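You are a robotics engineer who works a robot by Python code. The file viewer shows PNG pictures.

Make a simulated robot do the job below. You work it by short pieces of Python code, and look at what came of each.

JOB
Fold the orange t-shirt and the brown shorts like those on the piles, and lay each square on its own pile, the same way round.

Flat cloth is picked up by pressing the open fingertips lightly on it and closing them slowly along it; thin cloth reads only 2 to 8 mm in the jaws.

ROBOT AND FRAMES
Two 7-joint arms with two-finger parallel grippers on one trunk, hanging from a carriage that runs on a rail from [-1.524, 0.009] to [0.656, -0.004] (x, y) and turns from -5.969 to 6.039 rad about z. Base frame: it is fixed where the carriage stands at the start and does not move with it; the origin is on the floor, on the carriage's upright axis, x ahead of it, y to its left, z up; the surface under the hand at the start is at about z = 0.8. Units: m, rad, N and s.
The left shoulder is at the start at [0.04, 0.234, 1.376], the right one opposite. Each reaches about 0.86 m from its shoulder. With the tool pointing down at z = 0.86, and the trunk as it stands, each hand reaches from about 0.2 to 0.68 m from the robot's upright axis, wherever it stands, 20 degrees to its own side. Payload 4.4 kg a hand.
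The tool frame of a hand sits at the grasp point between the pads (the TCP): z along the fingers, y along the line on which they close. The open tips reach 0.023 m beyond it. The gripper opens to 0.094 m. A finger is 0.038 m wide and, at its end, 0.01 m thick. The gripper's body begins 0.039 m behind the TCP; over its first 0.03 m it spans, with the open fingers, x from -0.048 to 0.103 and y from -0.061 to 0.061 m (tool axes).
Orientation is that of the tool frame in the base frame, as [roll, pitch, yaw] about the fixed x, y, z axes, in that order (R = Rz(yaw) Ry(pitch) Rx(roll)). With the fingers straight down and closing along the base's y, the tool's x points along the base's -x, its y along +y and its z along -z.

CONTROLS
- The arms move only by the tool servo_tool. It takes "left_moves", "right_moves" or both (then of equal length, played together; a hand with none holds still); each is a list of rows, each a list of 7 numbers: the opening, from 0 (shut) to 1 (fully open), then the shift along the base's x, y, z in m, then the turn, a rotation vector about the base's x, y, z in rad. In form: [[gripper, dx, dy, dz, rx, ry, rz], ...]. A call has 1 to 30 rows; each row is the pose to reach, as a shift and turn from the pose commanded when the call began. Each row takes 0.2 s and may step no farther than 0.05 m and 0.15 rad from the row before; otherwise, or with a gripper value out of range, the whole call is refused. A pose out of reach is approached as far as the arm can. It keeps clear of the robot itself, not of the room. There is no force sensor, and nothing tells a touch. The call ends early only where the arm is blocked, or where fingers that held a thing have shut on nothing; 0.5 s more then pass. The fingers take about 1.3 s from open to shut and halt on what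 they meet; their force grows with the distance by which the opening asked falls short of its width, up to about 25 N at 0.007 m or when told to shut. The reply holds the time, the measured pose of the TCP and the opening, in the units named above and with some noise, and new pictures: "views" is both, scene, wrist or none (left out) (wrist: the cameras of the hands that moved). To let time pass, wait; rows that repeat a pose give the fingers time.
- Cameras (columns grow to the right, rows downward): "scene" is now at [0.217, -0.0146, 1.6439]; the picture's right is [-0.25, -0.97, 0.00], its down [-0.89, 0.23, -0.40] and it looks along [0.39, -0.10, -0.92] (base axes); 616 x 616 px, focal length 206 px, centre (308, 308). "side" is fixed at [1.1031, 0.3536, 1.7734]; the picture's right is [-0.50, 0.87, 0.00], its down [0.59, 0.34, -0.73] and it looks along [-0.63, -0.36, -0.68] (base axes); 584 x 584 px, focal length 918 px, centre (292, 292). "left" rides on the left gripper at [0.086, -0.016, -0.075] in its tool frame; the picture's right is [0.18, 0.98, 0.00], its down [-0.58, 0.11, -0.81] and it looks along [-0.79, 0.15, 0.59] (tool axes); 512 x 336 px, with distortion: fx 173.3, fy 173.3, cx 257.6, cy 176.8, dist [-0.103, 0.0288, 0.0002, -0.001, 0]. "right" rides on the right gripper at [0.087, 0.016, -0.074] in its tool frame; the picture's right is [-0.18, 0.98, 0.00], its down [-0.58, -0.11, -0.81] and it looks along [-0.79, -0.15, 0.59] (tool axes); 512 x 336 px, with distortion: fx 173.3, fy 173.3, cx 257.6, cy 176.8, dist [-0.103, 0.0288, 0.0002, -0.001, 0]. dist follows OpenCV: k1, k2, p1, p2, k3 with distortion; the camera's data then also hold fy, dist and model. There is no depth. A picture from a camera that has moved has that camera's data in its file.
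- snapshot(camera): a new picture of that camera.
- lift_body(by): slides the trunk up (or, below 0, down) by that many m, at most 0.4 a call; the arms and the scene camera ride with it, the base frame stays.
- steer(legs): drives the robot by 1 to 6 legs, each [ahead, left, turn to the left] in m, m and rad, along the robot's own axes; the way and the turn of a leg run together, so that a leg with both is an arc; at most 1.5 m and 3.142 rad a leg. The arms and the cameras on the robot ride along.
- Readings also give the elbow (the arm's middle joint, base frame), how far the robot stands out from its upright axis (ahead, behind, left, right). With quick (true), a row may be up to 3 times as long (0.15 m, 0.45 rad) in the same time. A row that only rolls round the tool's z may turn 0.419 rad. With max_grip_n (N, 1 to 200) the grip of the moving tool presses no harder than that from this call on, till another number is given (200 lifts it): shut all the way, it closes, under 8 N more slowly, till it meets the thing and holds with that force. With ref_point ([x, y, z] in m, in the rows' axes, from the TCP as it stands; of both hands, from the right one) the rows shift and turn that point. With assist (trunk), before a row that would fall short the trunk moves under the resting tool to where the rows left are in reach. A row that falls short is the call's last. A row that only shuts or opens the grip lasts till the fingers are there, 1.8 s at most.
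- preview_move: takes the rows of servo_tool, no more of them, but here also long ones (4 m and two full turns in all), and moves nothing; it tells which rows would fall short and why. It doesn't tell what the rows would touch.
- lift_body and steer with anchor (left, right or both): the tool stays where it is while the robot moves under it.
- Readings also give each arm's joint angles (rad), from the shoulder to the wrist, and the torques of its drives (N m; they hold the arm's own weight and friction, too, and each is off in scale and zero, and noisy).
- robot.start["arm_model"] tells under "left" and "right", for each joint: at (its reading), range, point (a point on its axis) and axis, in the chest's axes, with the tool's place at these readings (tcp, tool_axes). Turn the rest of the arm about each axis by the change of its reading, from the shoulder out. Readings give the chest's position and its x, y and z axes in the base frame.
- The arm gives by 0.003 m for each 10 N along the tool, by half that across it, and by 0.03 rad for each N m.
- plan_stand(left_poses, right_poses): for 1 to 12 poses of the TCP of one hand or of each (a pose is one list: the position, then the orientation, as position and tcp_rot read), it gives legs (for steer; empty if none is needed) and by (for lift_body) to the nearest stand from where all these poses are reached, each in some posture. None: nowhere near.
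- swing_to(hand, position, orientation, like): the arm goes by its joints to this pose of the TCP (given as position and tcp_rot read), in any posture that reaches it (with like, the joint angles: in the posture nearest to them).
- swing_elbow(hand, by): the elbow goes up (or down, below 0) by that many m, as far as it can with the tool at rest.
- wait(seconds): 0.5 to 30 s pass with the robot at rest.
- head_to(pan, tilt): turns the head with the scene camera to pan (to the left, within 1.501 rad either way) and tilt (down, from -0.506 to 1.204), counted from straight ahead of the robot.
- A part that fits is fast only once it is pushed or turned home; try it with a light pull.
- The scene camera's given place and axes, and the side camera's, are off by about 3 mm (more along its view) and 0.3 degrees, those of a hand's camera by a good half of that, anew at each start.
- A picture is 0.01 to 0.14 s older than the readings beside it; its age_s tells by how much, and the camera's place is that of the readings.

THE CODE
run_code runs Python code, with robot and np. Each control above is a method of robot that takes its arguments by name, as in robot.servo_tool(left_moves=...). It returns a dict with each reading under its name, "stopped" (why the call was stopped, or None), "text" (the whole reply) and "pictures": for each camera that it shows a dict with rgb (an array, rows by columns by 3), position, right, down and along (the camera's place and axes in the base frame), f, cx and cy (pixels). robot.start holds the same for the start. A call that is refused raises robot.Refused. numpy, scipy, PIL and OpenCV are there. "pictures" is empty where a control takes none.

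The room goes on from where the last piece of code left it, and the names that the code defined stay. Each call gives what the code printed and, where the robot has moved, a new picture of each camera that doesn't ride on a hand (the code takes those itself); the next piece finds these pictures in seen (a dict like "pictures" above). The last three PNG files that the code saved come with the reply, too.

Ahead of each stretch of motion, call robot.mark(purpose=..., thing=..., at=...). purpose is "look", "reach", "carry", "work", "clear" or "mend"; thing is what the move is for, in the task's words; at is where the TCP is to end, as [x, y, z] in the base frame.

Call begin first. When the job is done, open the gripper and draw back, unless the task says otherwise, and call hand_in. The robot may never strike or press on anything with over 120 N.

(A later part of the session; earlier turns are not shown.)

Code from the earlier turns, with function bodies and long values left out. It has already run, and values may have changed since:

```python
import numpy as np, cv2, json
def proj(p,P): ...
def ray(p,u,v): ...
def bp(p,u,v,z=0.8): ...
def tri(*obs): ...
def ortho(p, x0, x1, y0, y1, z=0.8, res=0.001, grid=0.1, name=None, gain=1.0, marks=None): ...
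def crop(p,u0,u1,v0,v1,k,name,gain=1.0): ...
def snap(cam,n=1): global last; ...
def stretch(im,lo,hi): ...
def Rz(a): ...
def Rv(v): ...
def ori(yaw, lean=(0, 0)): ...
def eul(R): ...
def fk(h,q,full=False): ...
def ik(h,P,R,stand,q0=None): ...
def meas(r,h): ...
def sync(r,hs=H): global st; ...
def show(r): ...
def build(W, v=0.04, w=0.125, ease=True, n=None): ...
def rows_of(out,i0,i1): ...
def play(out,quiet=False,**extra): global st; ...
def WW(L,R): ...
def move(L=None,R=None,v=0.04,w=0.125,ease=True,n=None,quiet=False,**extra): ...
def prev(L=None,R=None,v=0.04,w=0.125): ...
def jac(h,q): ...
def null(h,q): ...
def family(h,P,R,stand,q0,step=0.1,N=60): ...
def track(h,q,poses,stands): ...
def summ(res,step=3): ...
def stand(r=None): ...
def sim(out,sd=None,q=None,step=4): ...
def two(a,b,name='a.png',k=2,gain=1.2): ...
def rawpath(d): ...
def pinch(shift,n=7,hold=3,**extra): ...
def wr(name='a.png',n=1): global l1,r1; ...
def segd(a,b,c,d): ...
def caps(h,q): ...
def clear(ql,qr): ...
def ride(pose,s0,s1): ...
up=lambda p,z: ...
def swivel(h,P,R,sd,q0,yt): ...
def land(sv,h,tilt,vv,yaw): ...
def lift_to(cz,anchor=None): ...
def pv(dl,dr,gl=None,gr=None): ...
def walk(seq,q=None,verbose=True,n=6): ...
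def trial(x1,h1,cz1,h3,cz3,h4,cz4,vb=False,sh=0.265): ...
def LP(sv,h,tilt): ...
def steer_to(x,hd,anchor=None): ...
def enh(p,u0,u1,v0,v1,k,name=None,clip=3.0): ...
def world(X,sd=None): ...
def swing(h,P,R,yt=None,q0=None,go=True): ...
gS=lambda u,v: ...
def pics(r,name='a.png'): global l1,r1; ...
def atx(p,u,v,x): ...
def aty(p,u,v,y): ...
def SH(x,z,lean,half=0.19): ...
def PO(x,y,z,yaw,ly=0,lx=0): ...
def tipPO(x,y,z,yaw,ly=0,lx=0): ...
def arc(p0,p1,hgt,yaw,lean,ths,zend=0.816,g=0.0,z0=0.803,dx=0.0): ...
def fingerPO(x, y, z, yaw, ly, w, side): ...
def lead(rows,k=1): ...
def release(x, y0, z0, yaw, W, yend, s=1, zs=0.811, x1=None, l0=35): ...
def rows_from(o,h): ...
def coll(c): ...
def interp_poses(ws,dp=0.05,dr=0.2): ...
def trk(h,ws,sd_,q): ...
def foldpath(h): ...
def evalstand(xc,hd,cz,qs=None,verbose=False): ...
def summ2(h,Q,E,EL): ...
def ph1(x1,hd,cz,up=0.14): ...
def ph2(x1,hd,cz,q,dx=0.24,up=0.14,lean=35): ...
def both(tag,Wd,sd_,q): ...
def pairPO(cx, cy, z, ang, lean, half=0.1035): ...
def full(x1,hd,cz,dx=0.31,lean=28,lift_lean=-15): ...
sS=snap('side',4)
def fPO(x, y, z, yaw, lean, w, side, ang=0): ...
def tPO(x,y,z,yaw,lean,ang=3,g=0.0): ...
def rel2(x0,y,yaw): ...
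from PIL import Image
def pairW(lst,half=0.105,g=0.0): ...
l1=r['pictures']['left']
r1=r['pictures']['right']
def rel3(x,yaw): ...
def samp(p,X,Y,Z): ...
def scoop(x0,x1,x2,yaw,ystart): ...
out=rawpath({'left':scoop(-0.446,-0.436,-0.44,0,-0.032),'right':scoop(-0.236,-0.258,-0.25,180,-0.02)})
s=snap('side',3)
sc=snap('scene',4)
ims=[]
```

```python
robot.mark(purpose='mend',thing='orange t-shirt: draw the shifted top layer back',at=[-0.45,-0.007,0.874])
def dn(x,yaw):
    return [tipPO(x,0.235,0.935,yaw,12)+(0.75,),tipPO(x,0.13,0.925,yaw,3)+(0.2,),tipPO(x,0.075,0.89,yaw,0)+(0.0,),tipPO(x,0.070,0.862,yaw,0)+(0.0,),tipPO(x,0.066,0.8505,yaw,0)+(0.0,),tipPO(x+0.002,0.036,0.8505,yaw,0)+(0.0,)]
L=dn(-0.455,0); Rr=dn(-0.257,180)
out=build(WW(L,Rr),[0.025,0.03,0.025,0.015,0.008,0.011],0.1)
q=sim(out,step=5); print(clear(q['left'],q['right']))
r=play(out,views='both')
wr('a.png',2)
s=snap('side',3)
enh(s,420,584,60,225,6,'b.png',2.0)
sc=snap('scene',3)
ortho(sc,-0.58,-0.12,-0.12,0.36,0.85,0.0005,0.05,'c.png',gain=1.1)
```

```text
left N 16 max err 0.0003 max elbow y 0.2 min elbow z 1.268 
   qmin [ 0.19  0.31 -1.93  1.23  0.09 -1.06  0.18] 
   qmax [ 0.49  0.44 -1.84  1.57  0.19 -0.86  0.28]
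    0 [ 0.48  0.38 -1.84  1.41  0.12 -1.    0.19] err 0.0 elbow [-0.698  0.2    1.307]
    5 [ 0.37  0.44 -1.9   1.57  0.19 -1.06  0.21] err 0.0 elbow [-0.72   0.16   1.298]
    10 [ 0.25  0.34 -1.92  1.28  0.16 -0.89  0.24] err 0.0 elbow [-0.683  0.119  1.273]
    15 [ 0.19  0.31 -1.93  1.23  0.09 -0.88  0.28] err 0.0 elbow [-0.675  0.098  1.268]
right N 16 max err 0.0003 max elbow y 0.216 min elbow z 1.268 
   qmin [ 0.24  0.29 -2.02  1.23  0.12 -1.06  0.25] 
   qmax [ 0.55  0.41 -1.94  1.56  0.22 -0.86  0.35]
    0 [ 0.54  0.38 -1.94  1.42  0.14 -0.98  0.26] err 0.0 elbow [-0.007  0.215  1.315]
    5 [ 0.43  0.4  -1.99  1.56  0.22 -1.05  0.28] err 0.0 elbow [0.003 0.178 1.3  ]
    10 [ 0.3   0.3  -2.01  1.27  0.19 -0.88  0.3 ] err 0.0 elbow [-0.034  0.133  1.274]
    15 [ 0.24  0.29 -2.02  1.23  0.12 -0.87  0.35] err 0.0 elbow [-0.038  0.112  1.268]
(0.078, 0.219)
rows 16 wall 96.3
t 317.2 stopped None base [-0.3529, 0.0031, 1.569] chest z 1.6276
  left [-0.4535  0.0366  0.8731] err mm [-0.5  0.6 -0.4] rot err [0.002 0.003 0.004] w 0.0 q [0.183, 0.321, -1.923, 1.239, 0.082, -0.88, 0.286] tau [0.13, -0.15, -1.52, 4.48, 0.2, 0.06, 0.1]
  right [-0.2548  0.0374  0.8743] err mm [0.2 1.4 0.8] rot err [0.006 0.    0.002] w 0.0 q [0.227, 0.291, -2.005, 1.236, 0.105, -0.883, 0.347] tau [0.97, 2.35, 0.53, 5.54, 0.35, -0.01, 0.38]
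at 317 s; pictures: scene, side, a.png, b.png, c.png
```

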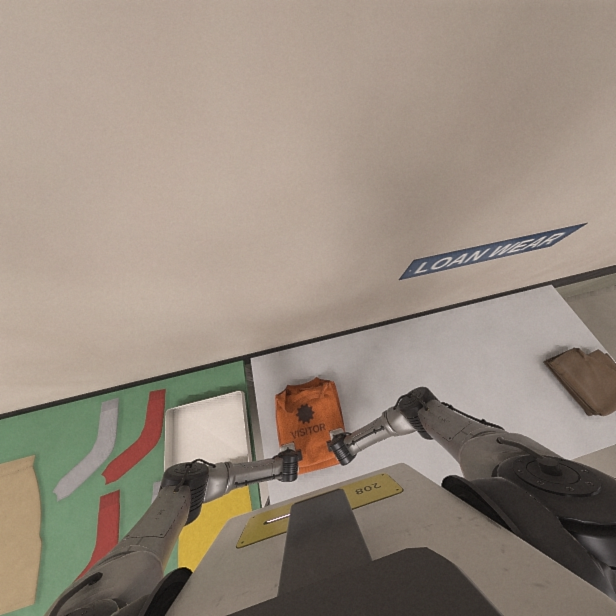

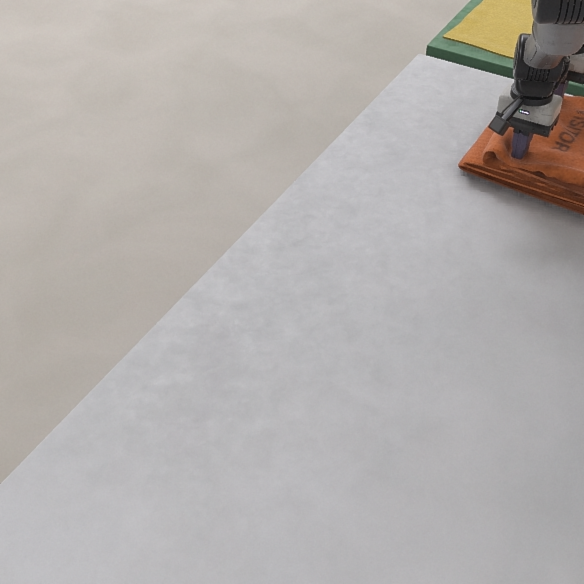

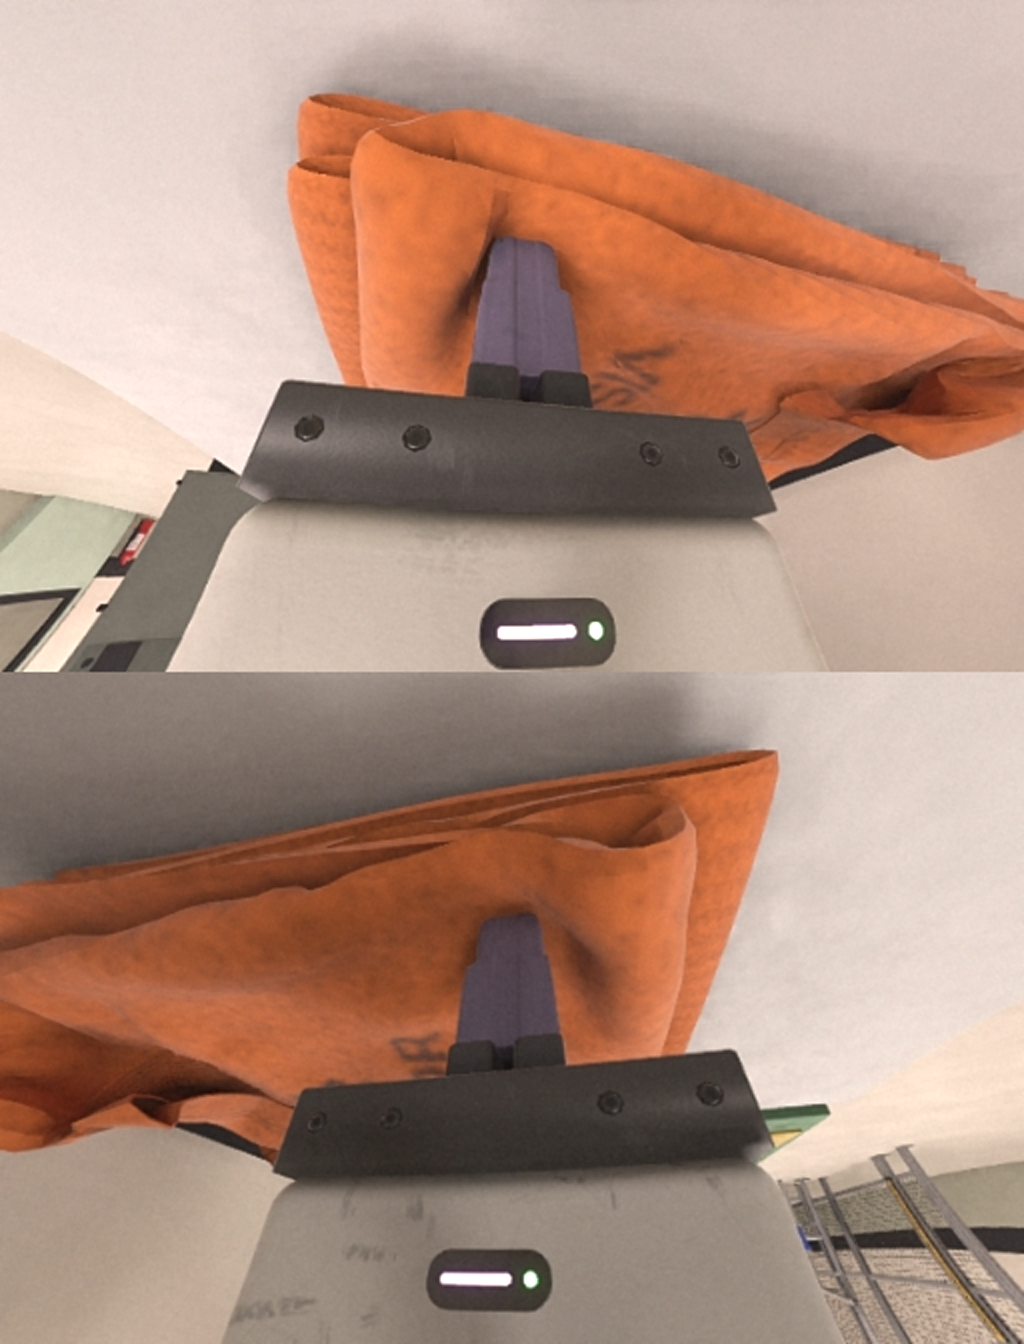

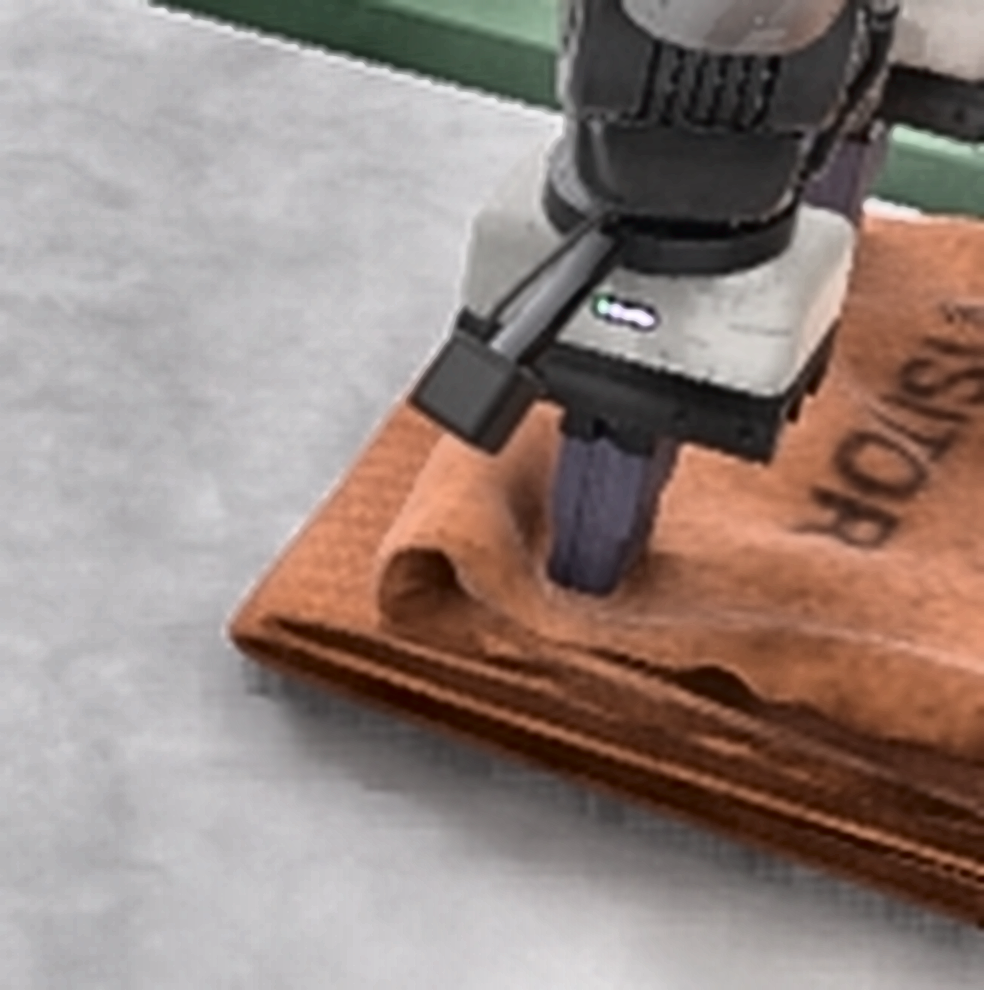

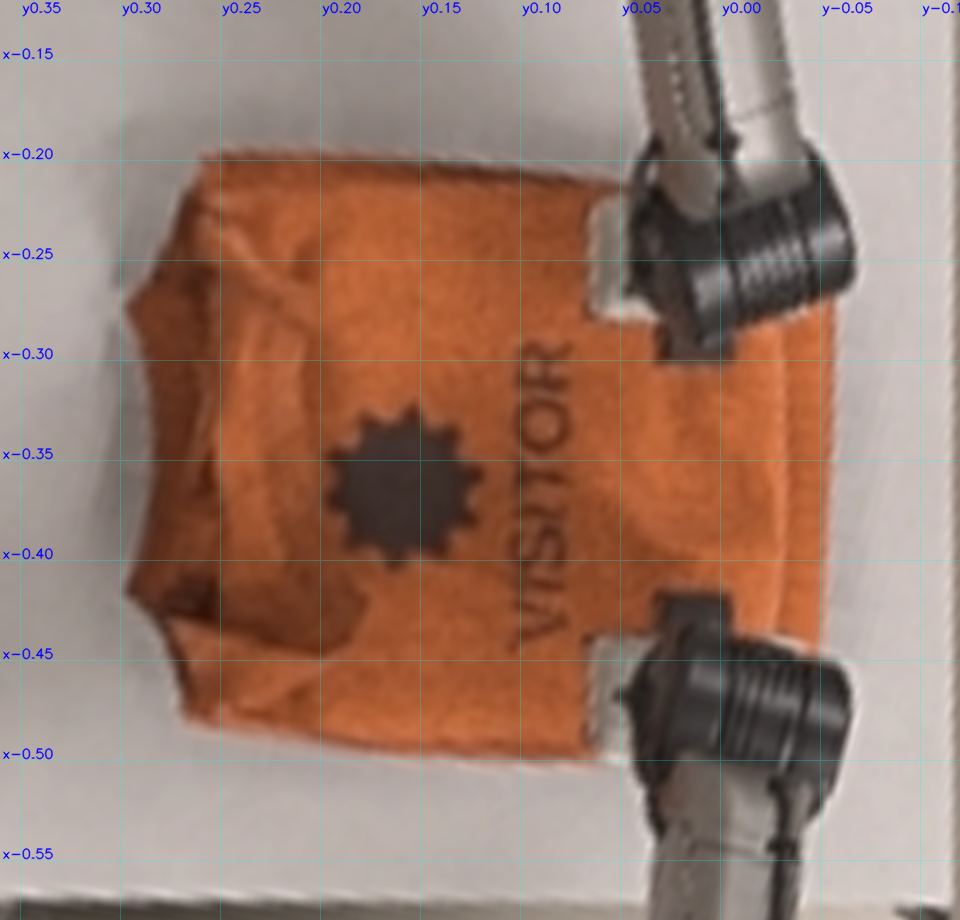

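```python
L=[tipPO(-0.449,-0.003,0.8505,0,0)+(0.0,)]; Rr=[tipPO(-0.251,-0.003,0.8505,180,0)+(0.0,)]
r=move(L,Rr,v=0.011,views='both')
wr('a.png',2)
s=snap('side',3)
enh(s,420,584,60,225,6,'b.png',2.0)
sc=snap('scene',3)
ortho(sc,-0.58,-0.12,-0.12,0.36,0.85,0.0005,0.05,'c.png',gain=1.1)
```

```text
rows 6 wall 55.0
t 319.0 stopped None base [-0.3529, 0.0031, 1.569] chest z 1.6282
  left [-0.4488 -0.0028  0.8729] err mm [ 0.2  0.2 -0.6] rot err [0.002 0.003 0.002] w 0.0 q [0.113, 0.307, -1.922, 1.218, 0.003, -0.895, 0.335] tau [-1.52, -0.76, -1.71, 4.99, 0.23, 0.07, 0.12]
  right [-0.2507 -0.0022  0.8746] err mm [0.3 0.8 1.1] rot err [0.006 0.002 0.002] w 0.0 q [0.171, 0.291, -2.028, 1.23, 0.028, -0.897, 0.415] tau [-0.32, 2.64, 0.41, 5.29, 0.42, 0.06, 0.31]
at 319 s; pictures: scene, side, a.png, b.png, c.png
```

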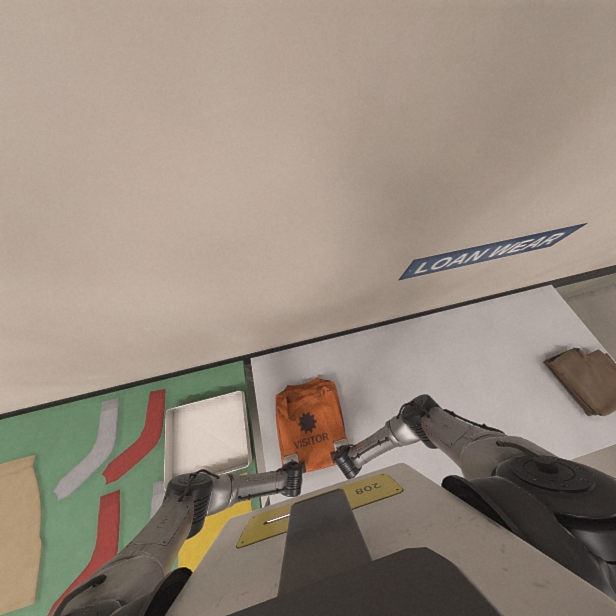

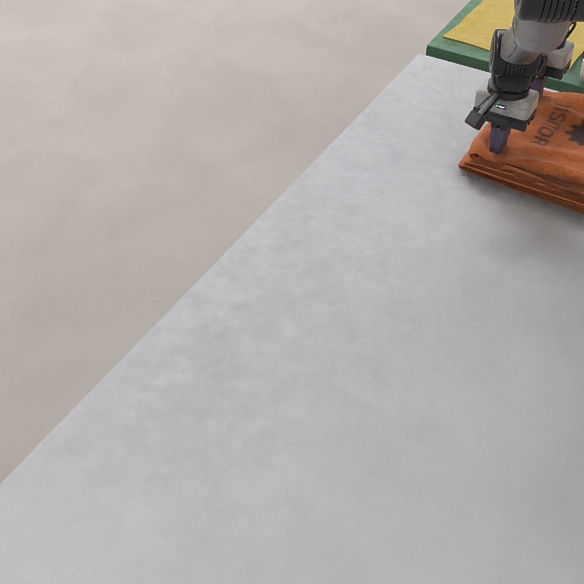

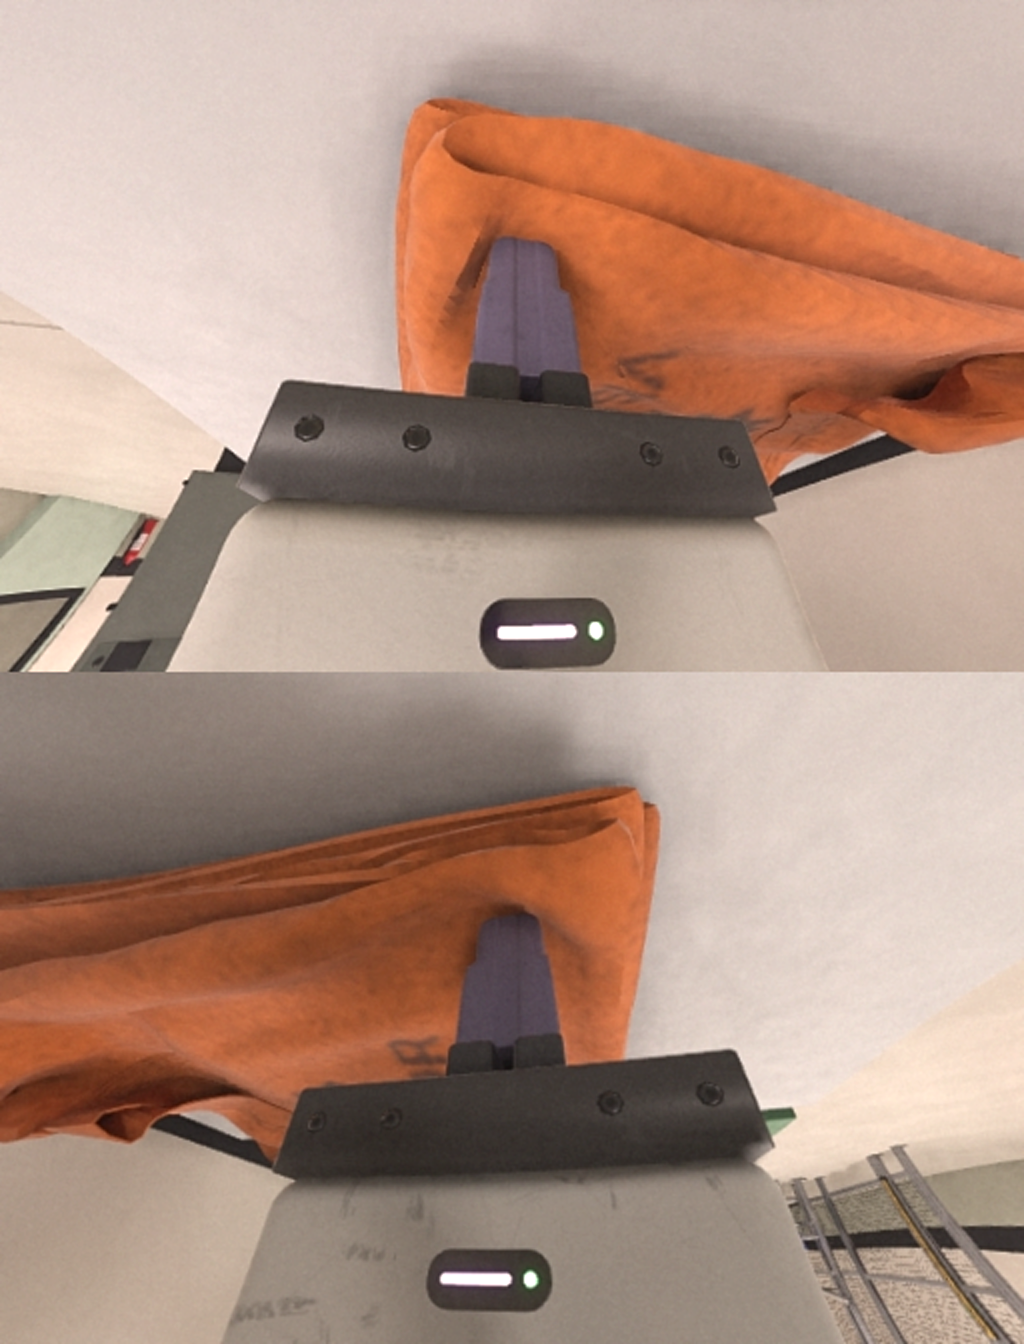

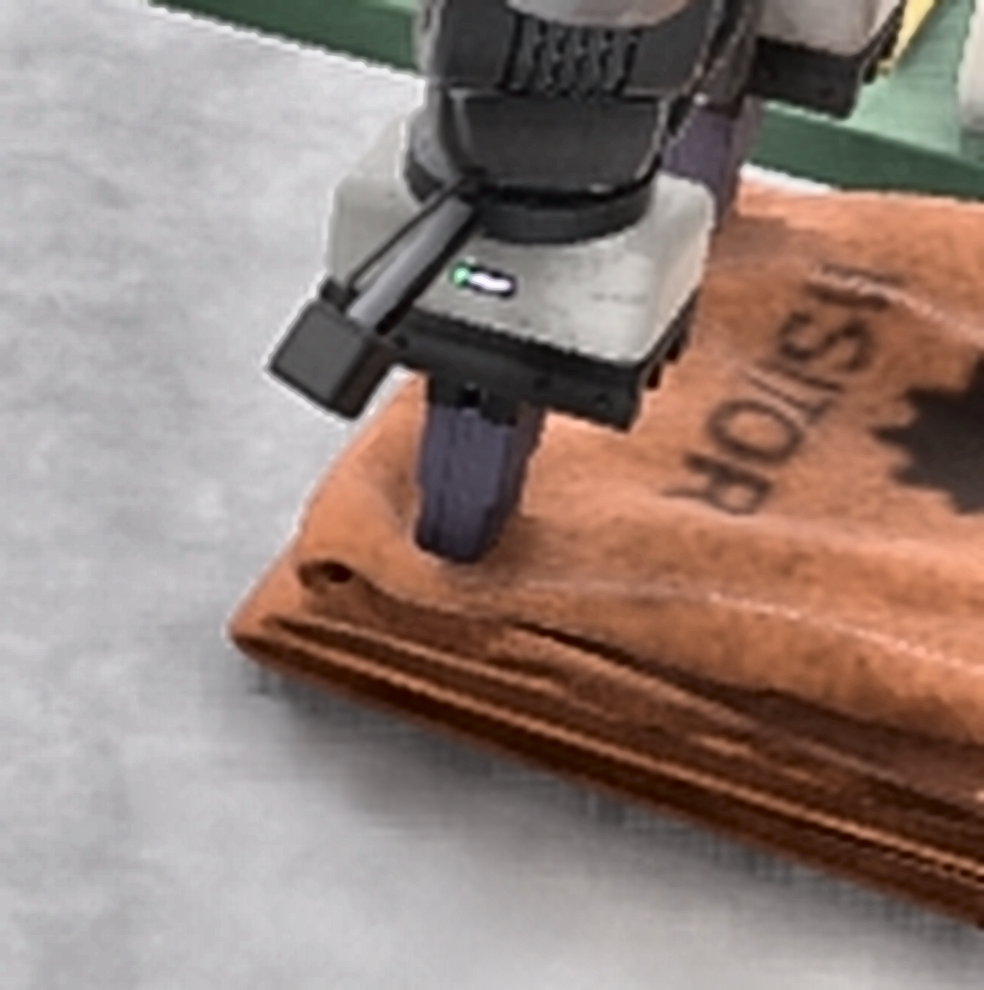

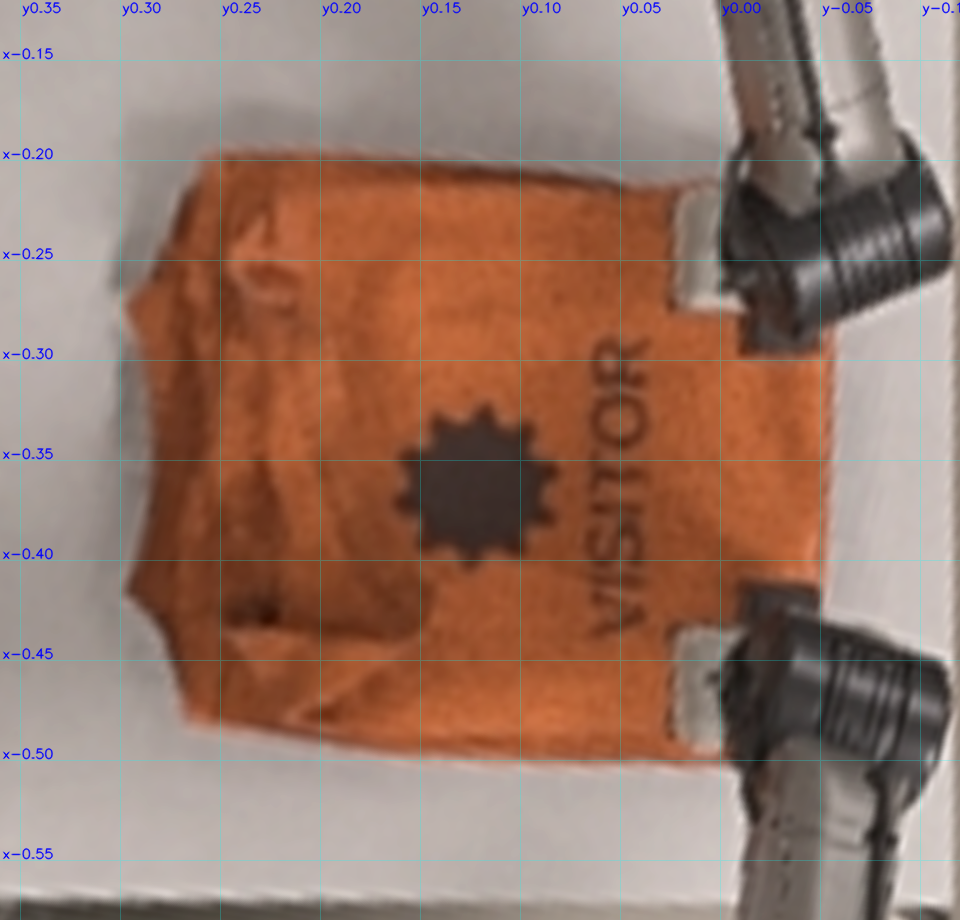

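```python
robot.mark(purpose='mend',thing='t-shirt pile: slide it back to its place',at=[-0.446,-0.13,0.868])
L=[tipPO(-0.449,-0.005,0.8445,0,0)+(0.0,),tipPO(-0.4485,-0.029,0.8445,0,0)+(0.0,)]; Rr=[tipPO(-0.251,-0.005,0.8445,180,0)+(0.0,),tipPO(-0.2505,-0.028,0.8445,180,0)+(0.0,)]
r=move(L,Rr,v=[0.004,0.01],views='wrist')
pics(r,'a.png')
s=snap('side',2)
enh(s,420,584,60,225,6,'b.png',2.0)
```

```text
rows 6 wall 53.5
t 320.6 stopped None base [-0.3529, 0.0031, 1.569] chest z 1.6281
  left [-0.4484 -0.0251  0.8699] err mm [0.1 3.9 2.4] rot err [0.006 0.002 0.004] w 0.0 q [0.079, 0.291, -1.941, 1.189, -0.044, -0.892, 0.386] tau [-4.85, 0.04, -2.31, 3.59, 0.42, 0.31, 0.08]
  right [-0.2504 -0.0235  0.8706] err mm [0.1 4.5 3.1] rot err [0.009 0.    0.002] w 0.0 q [0.124, 0.281, -2.023, 1.196, -0.021, -0.894, 0.445] tau [-3.3, 2.78, -0.98, 4.02, 0.8, 0.39, 0.28]
at 321 s; pictures: scene, side, a.png, b.png
```

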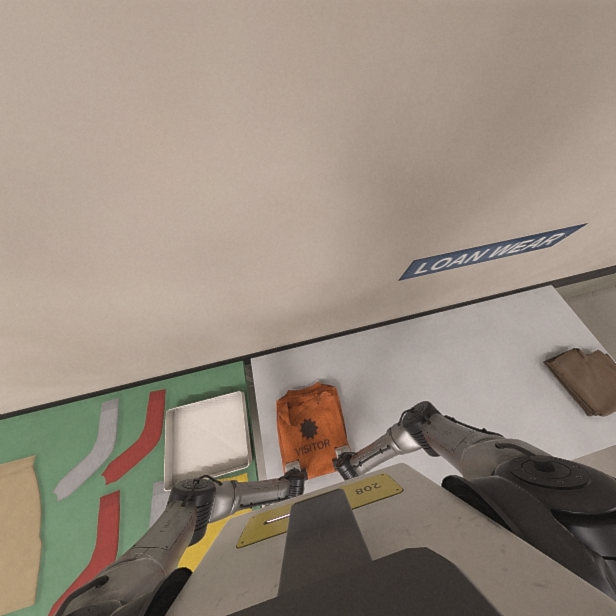

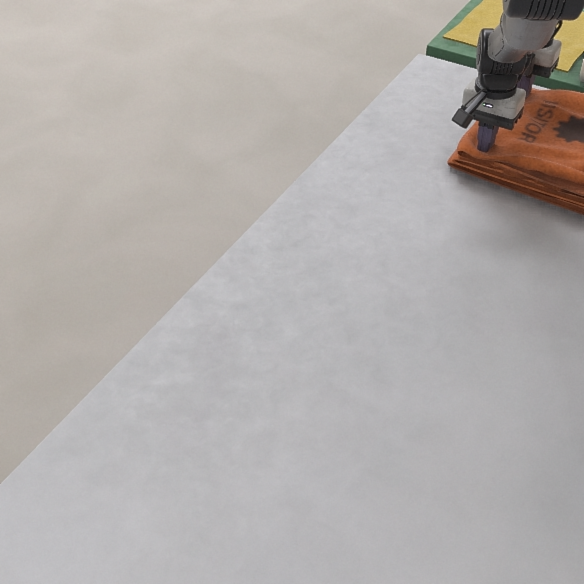

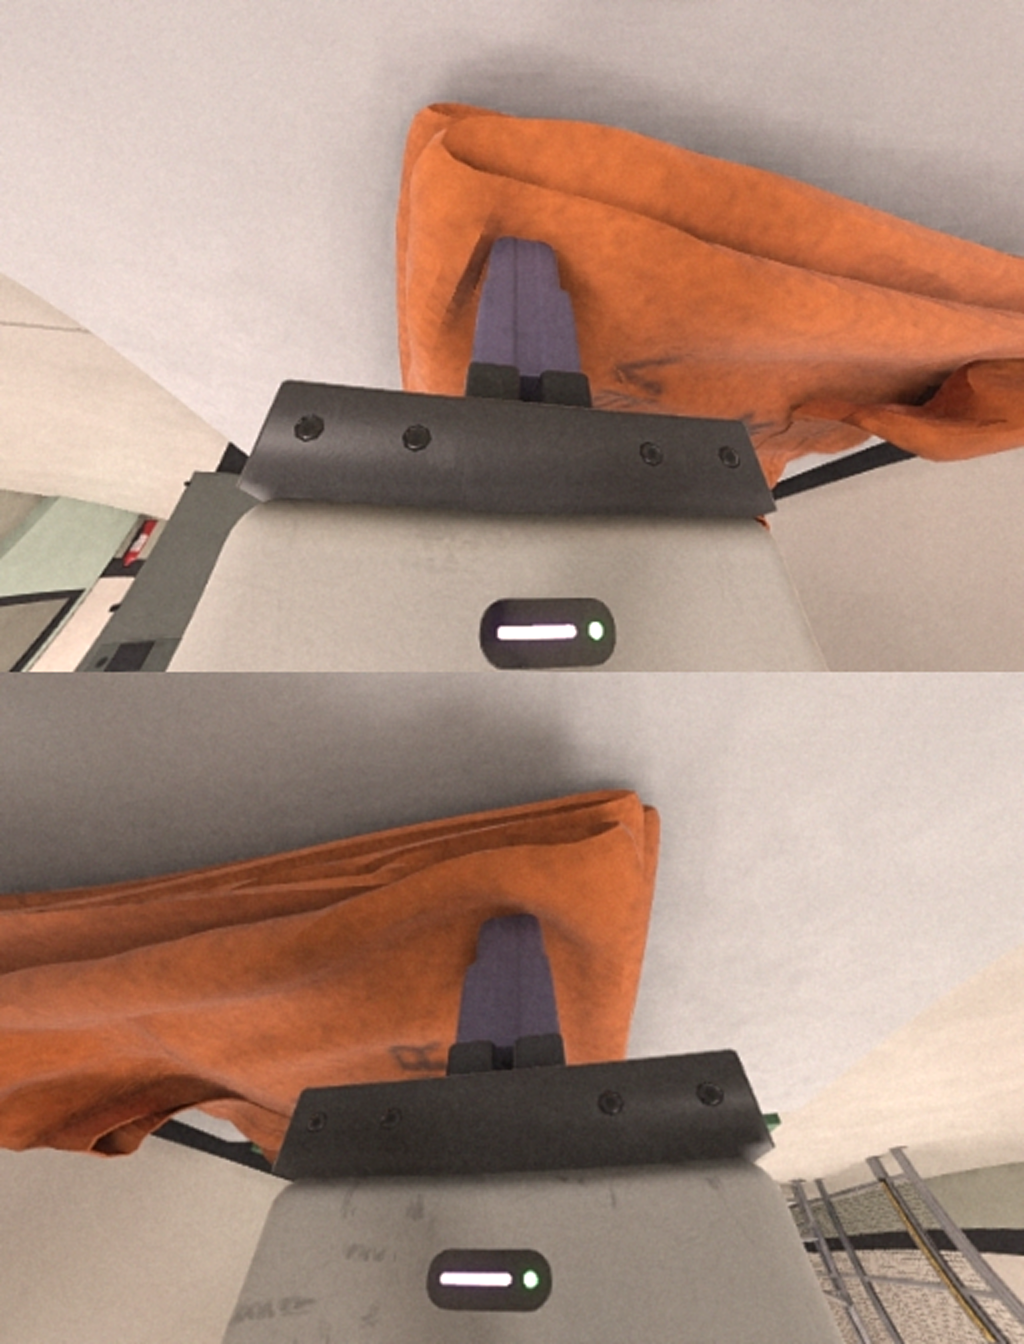

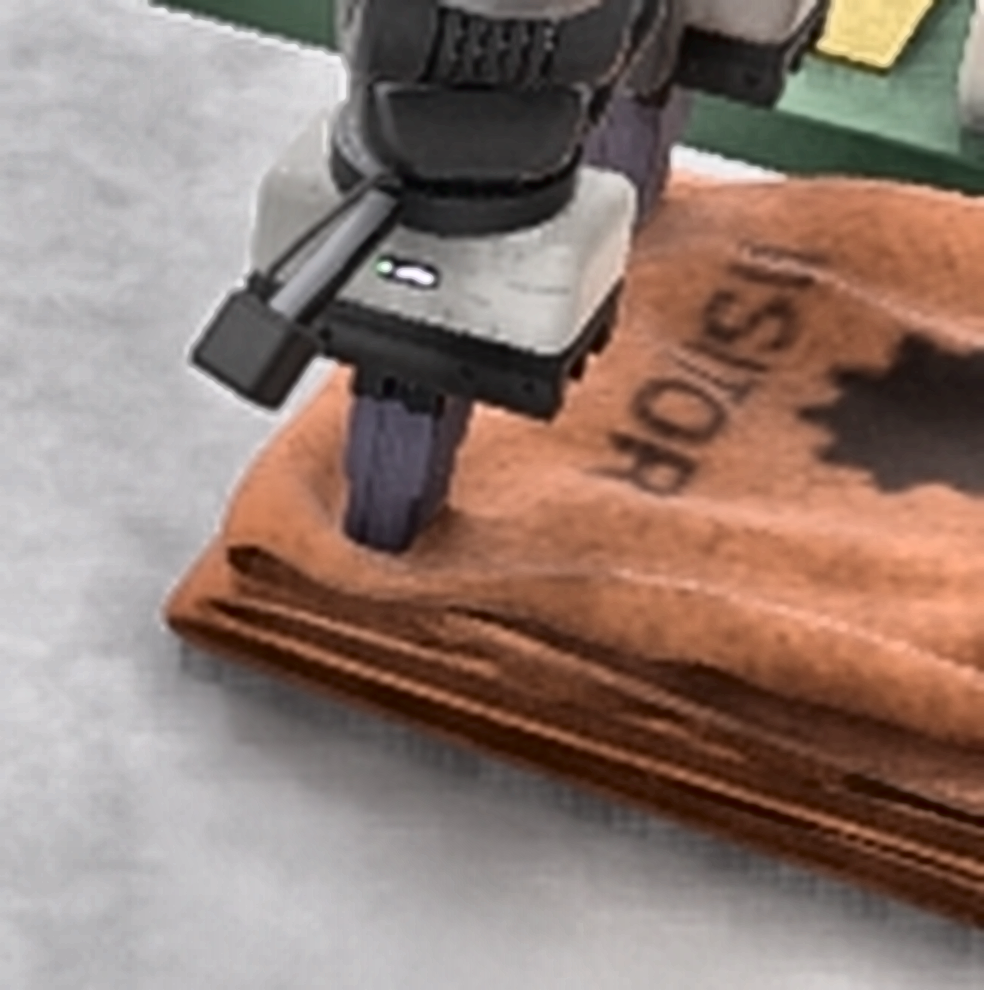

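```python
L=[tipPO(-0.4455,-0.133,0.8445,0,0)+(0.0,)]; Rr=[tipPO(-0.2475,-0.126,0.8445,180,0)+(0.0,)]
r=move(L,Rr,v=0.016,views='both')
pics(r,'a.png')
s=snap('side',3)
enh(s,380,584,40,215,6,'b.png',2.0)
sc=snap('scene',4)
ortho(sc,-0.56,-0.14,-0.16,0.24,0.855,0.0005,0.05,'c.png',gain=1.1)
```

```text
rows 9 wall 72.8
t 323.1 stopped None base [-0.3529, 0.0031, 1.569] chest z 1.6282
  left [-0.4453 -0.1307  0.8699] err mm [0.2 2.3 2.4] rot err [0.006 0.002 0.006] w 0.0 q [-0.096, 0.232, -1.969, 1.056, -0.232, -0.895, 0.548] tau [-7.88, -0.18, -3.25, 3.05, 0.35, 0.42, -0.03]
  right [-0.2476 -0.1237  0.8706] err mm [-0.1  2.3  3.1] rot err [0.007 0.002 0.003] w 0.0 q [-0.045, 0.239, -2.049, 1.084, -0.199, -0.904, 0.588] tau [-5.44, 1.99, -1.33, 4.1, 0.65, 0.3, 0.29]
at 324 s; pictures: scene, side, a.png, b.png, c.png
```

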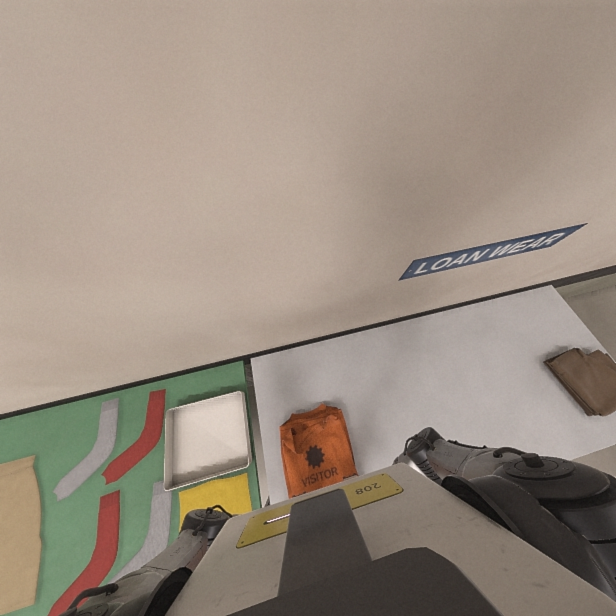

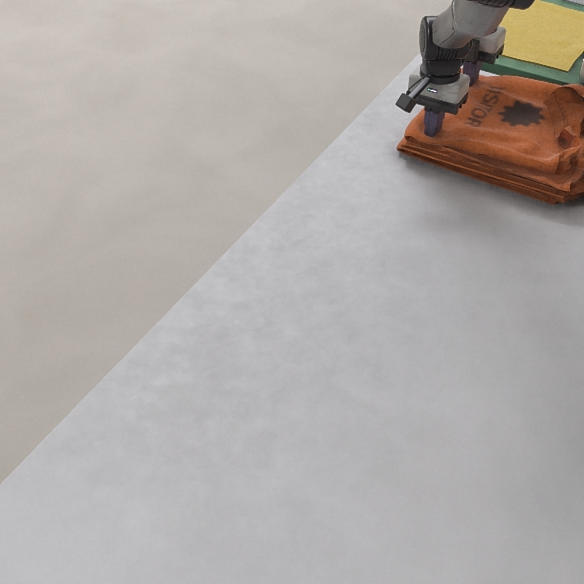

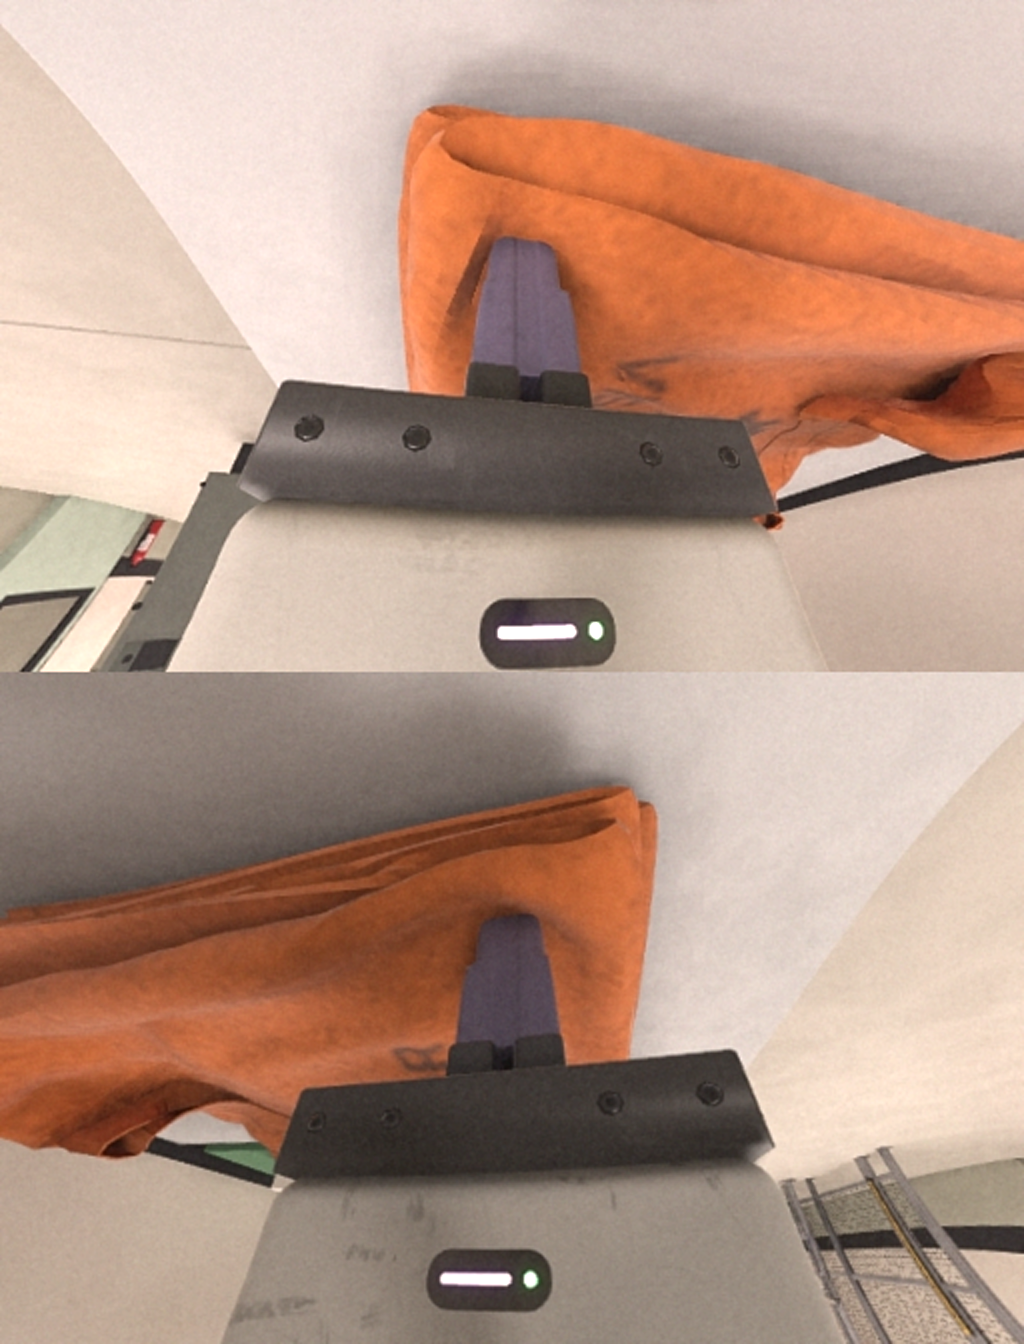

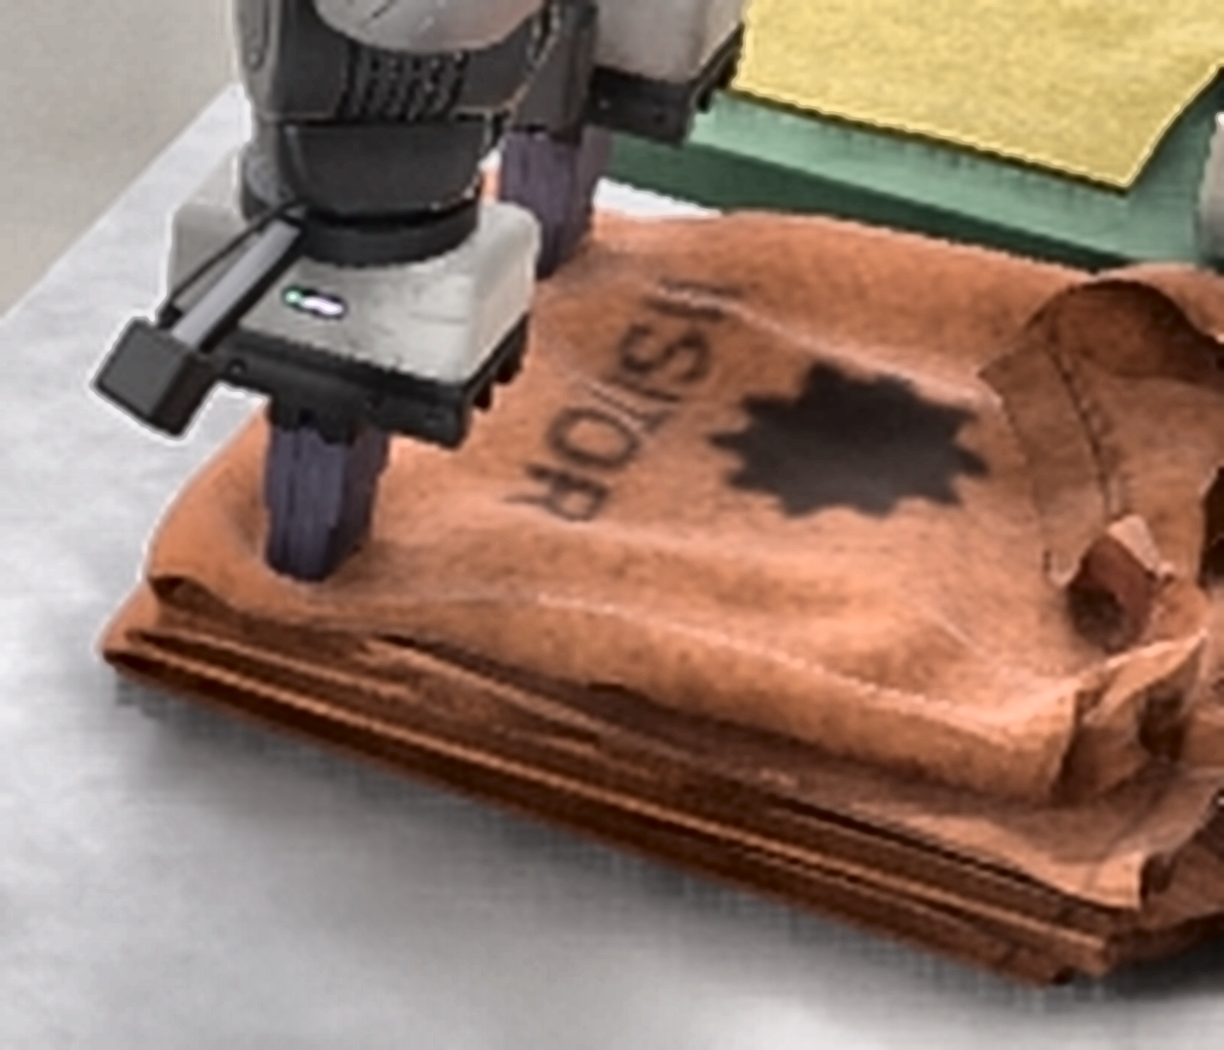

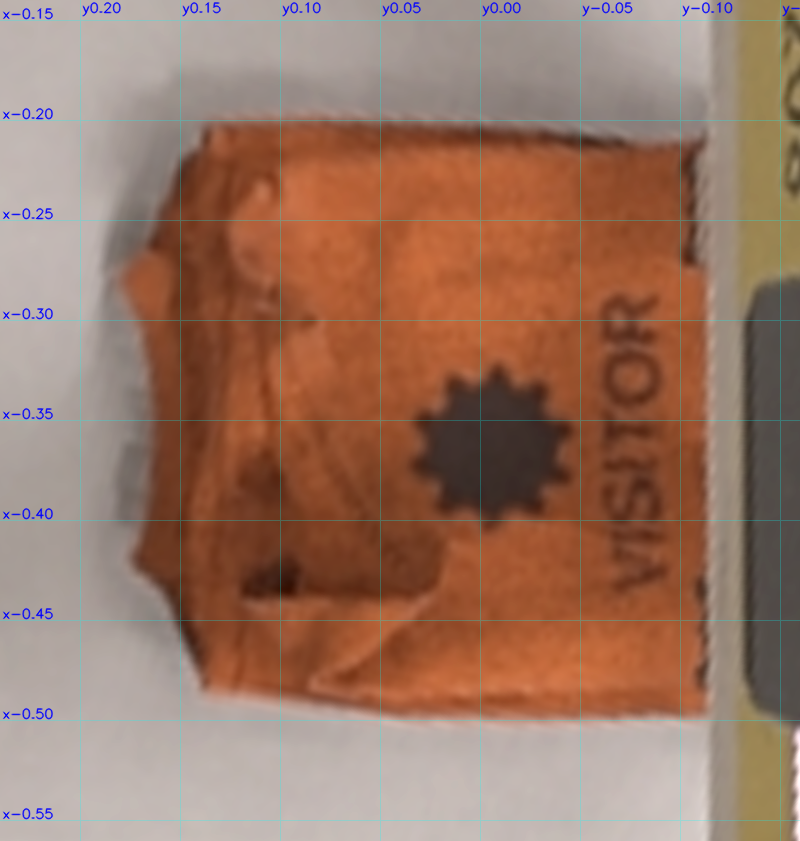

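```python
sc=snap('scene',8); s=snap('side',6)
ortho(sc,-0.51,-0.19,-0.03,0.2,0.87,0.0003,0.025,'c.png',gain=1.15)
im=np.array(Image.open('c.png').convert('RGB')).astype(float)
enh(s,490,584,70,205,10,'b.png',2.0)
def hs(x,y,u,v,z=0.855):
    a=proj(sc,np.array([x,y,z])); return np.round(tri((sc,a[0],a[1]),(s,u,v))[0],4), np.round(tri((sc,a[0],a[1]),(s,u,v))[1][0],4)
print('star bottom',hs(-0.365,-0.046,380+712/6,40+440/6))
print('star top',hs(-0.37,0.035,380+988/6,40+465/6))
print('star left',hs(-0.404,-0.005,380+825/6,40+362/6))
print('star right',hs(-0.322,-0.008,380+798/6,40+516/6))
print('R',hs(-0.287,-0.088,380+508/6,40+495/6))
print('V',hs(-0.433,-0.063,380+735/6,40+297/6))
print('tipL',hs(-0.41,0.016,380+980/6,40+372/6))
print('tipR',hs(-0.30,0.083,380+1075/6,40+590/6))
```

```text
star bottom (array([-0.3652, -0.0484,  0.8472]), np.float64(0.0004))
star top (array([-0.3697,  0.0358,  0.8624]), np.float64(0.0005))
star left (array([-0.4024, -0.016 ,  0.8602]), np.float64(0.012))
star right (array([-0.3221, -0.0072,  0.8575]), np.float64(0.0003))
R (array([-0.2872, -0.0866,  0.8588]), np.float64(0.0003))
V (array([-0.4326, -0.0654,  0.8567]), np.float64(0.0028))
tipL (array([-0.409 ,  0.0185,  0.8688]), np.float64(0.0002))
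tipR (array([-0.3005,  0.084 ,  0.8732]), np.float64(0.0014))
at 324 s; pictures: c.png, b.png
```

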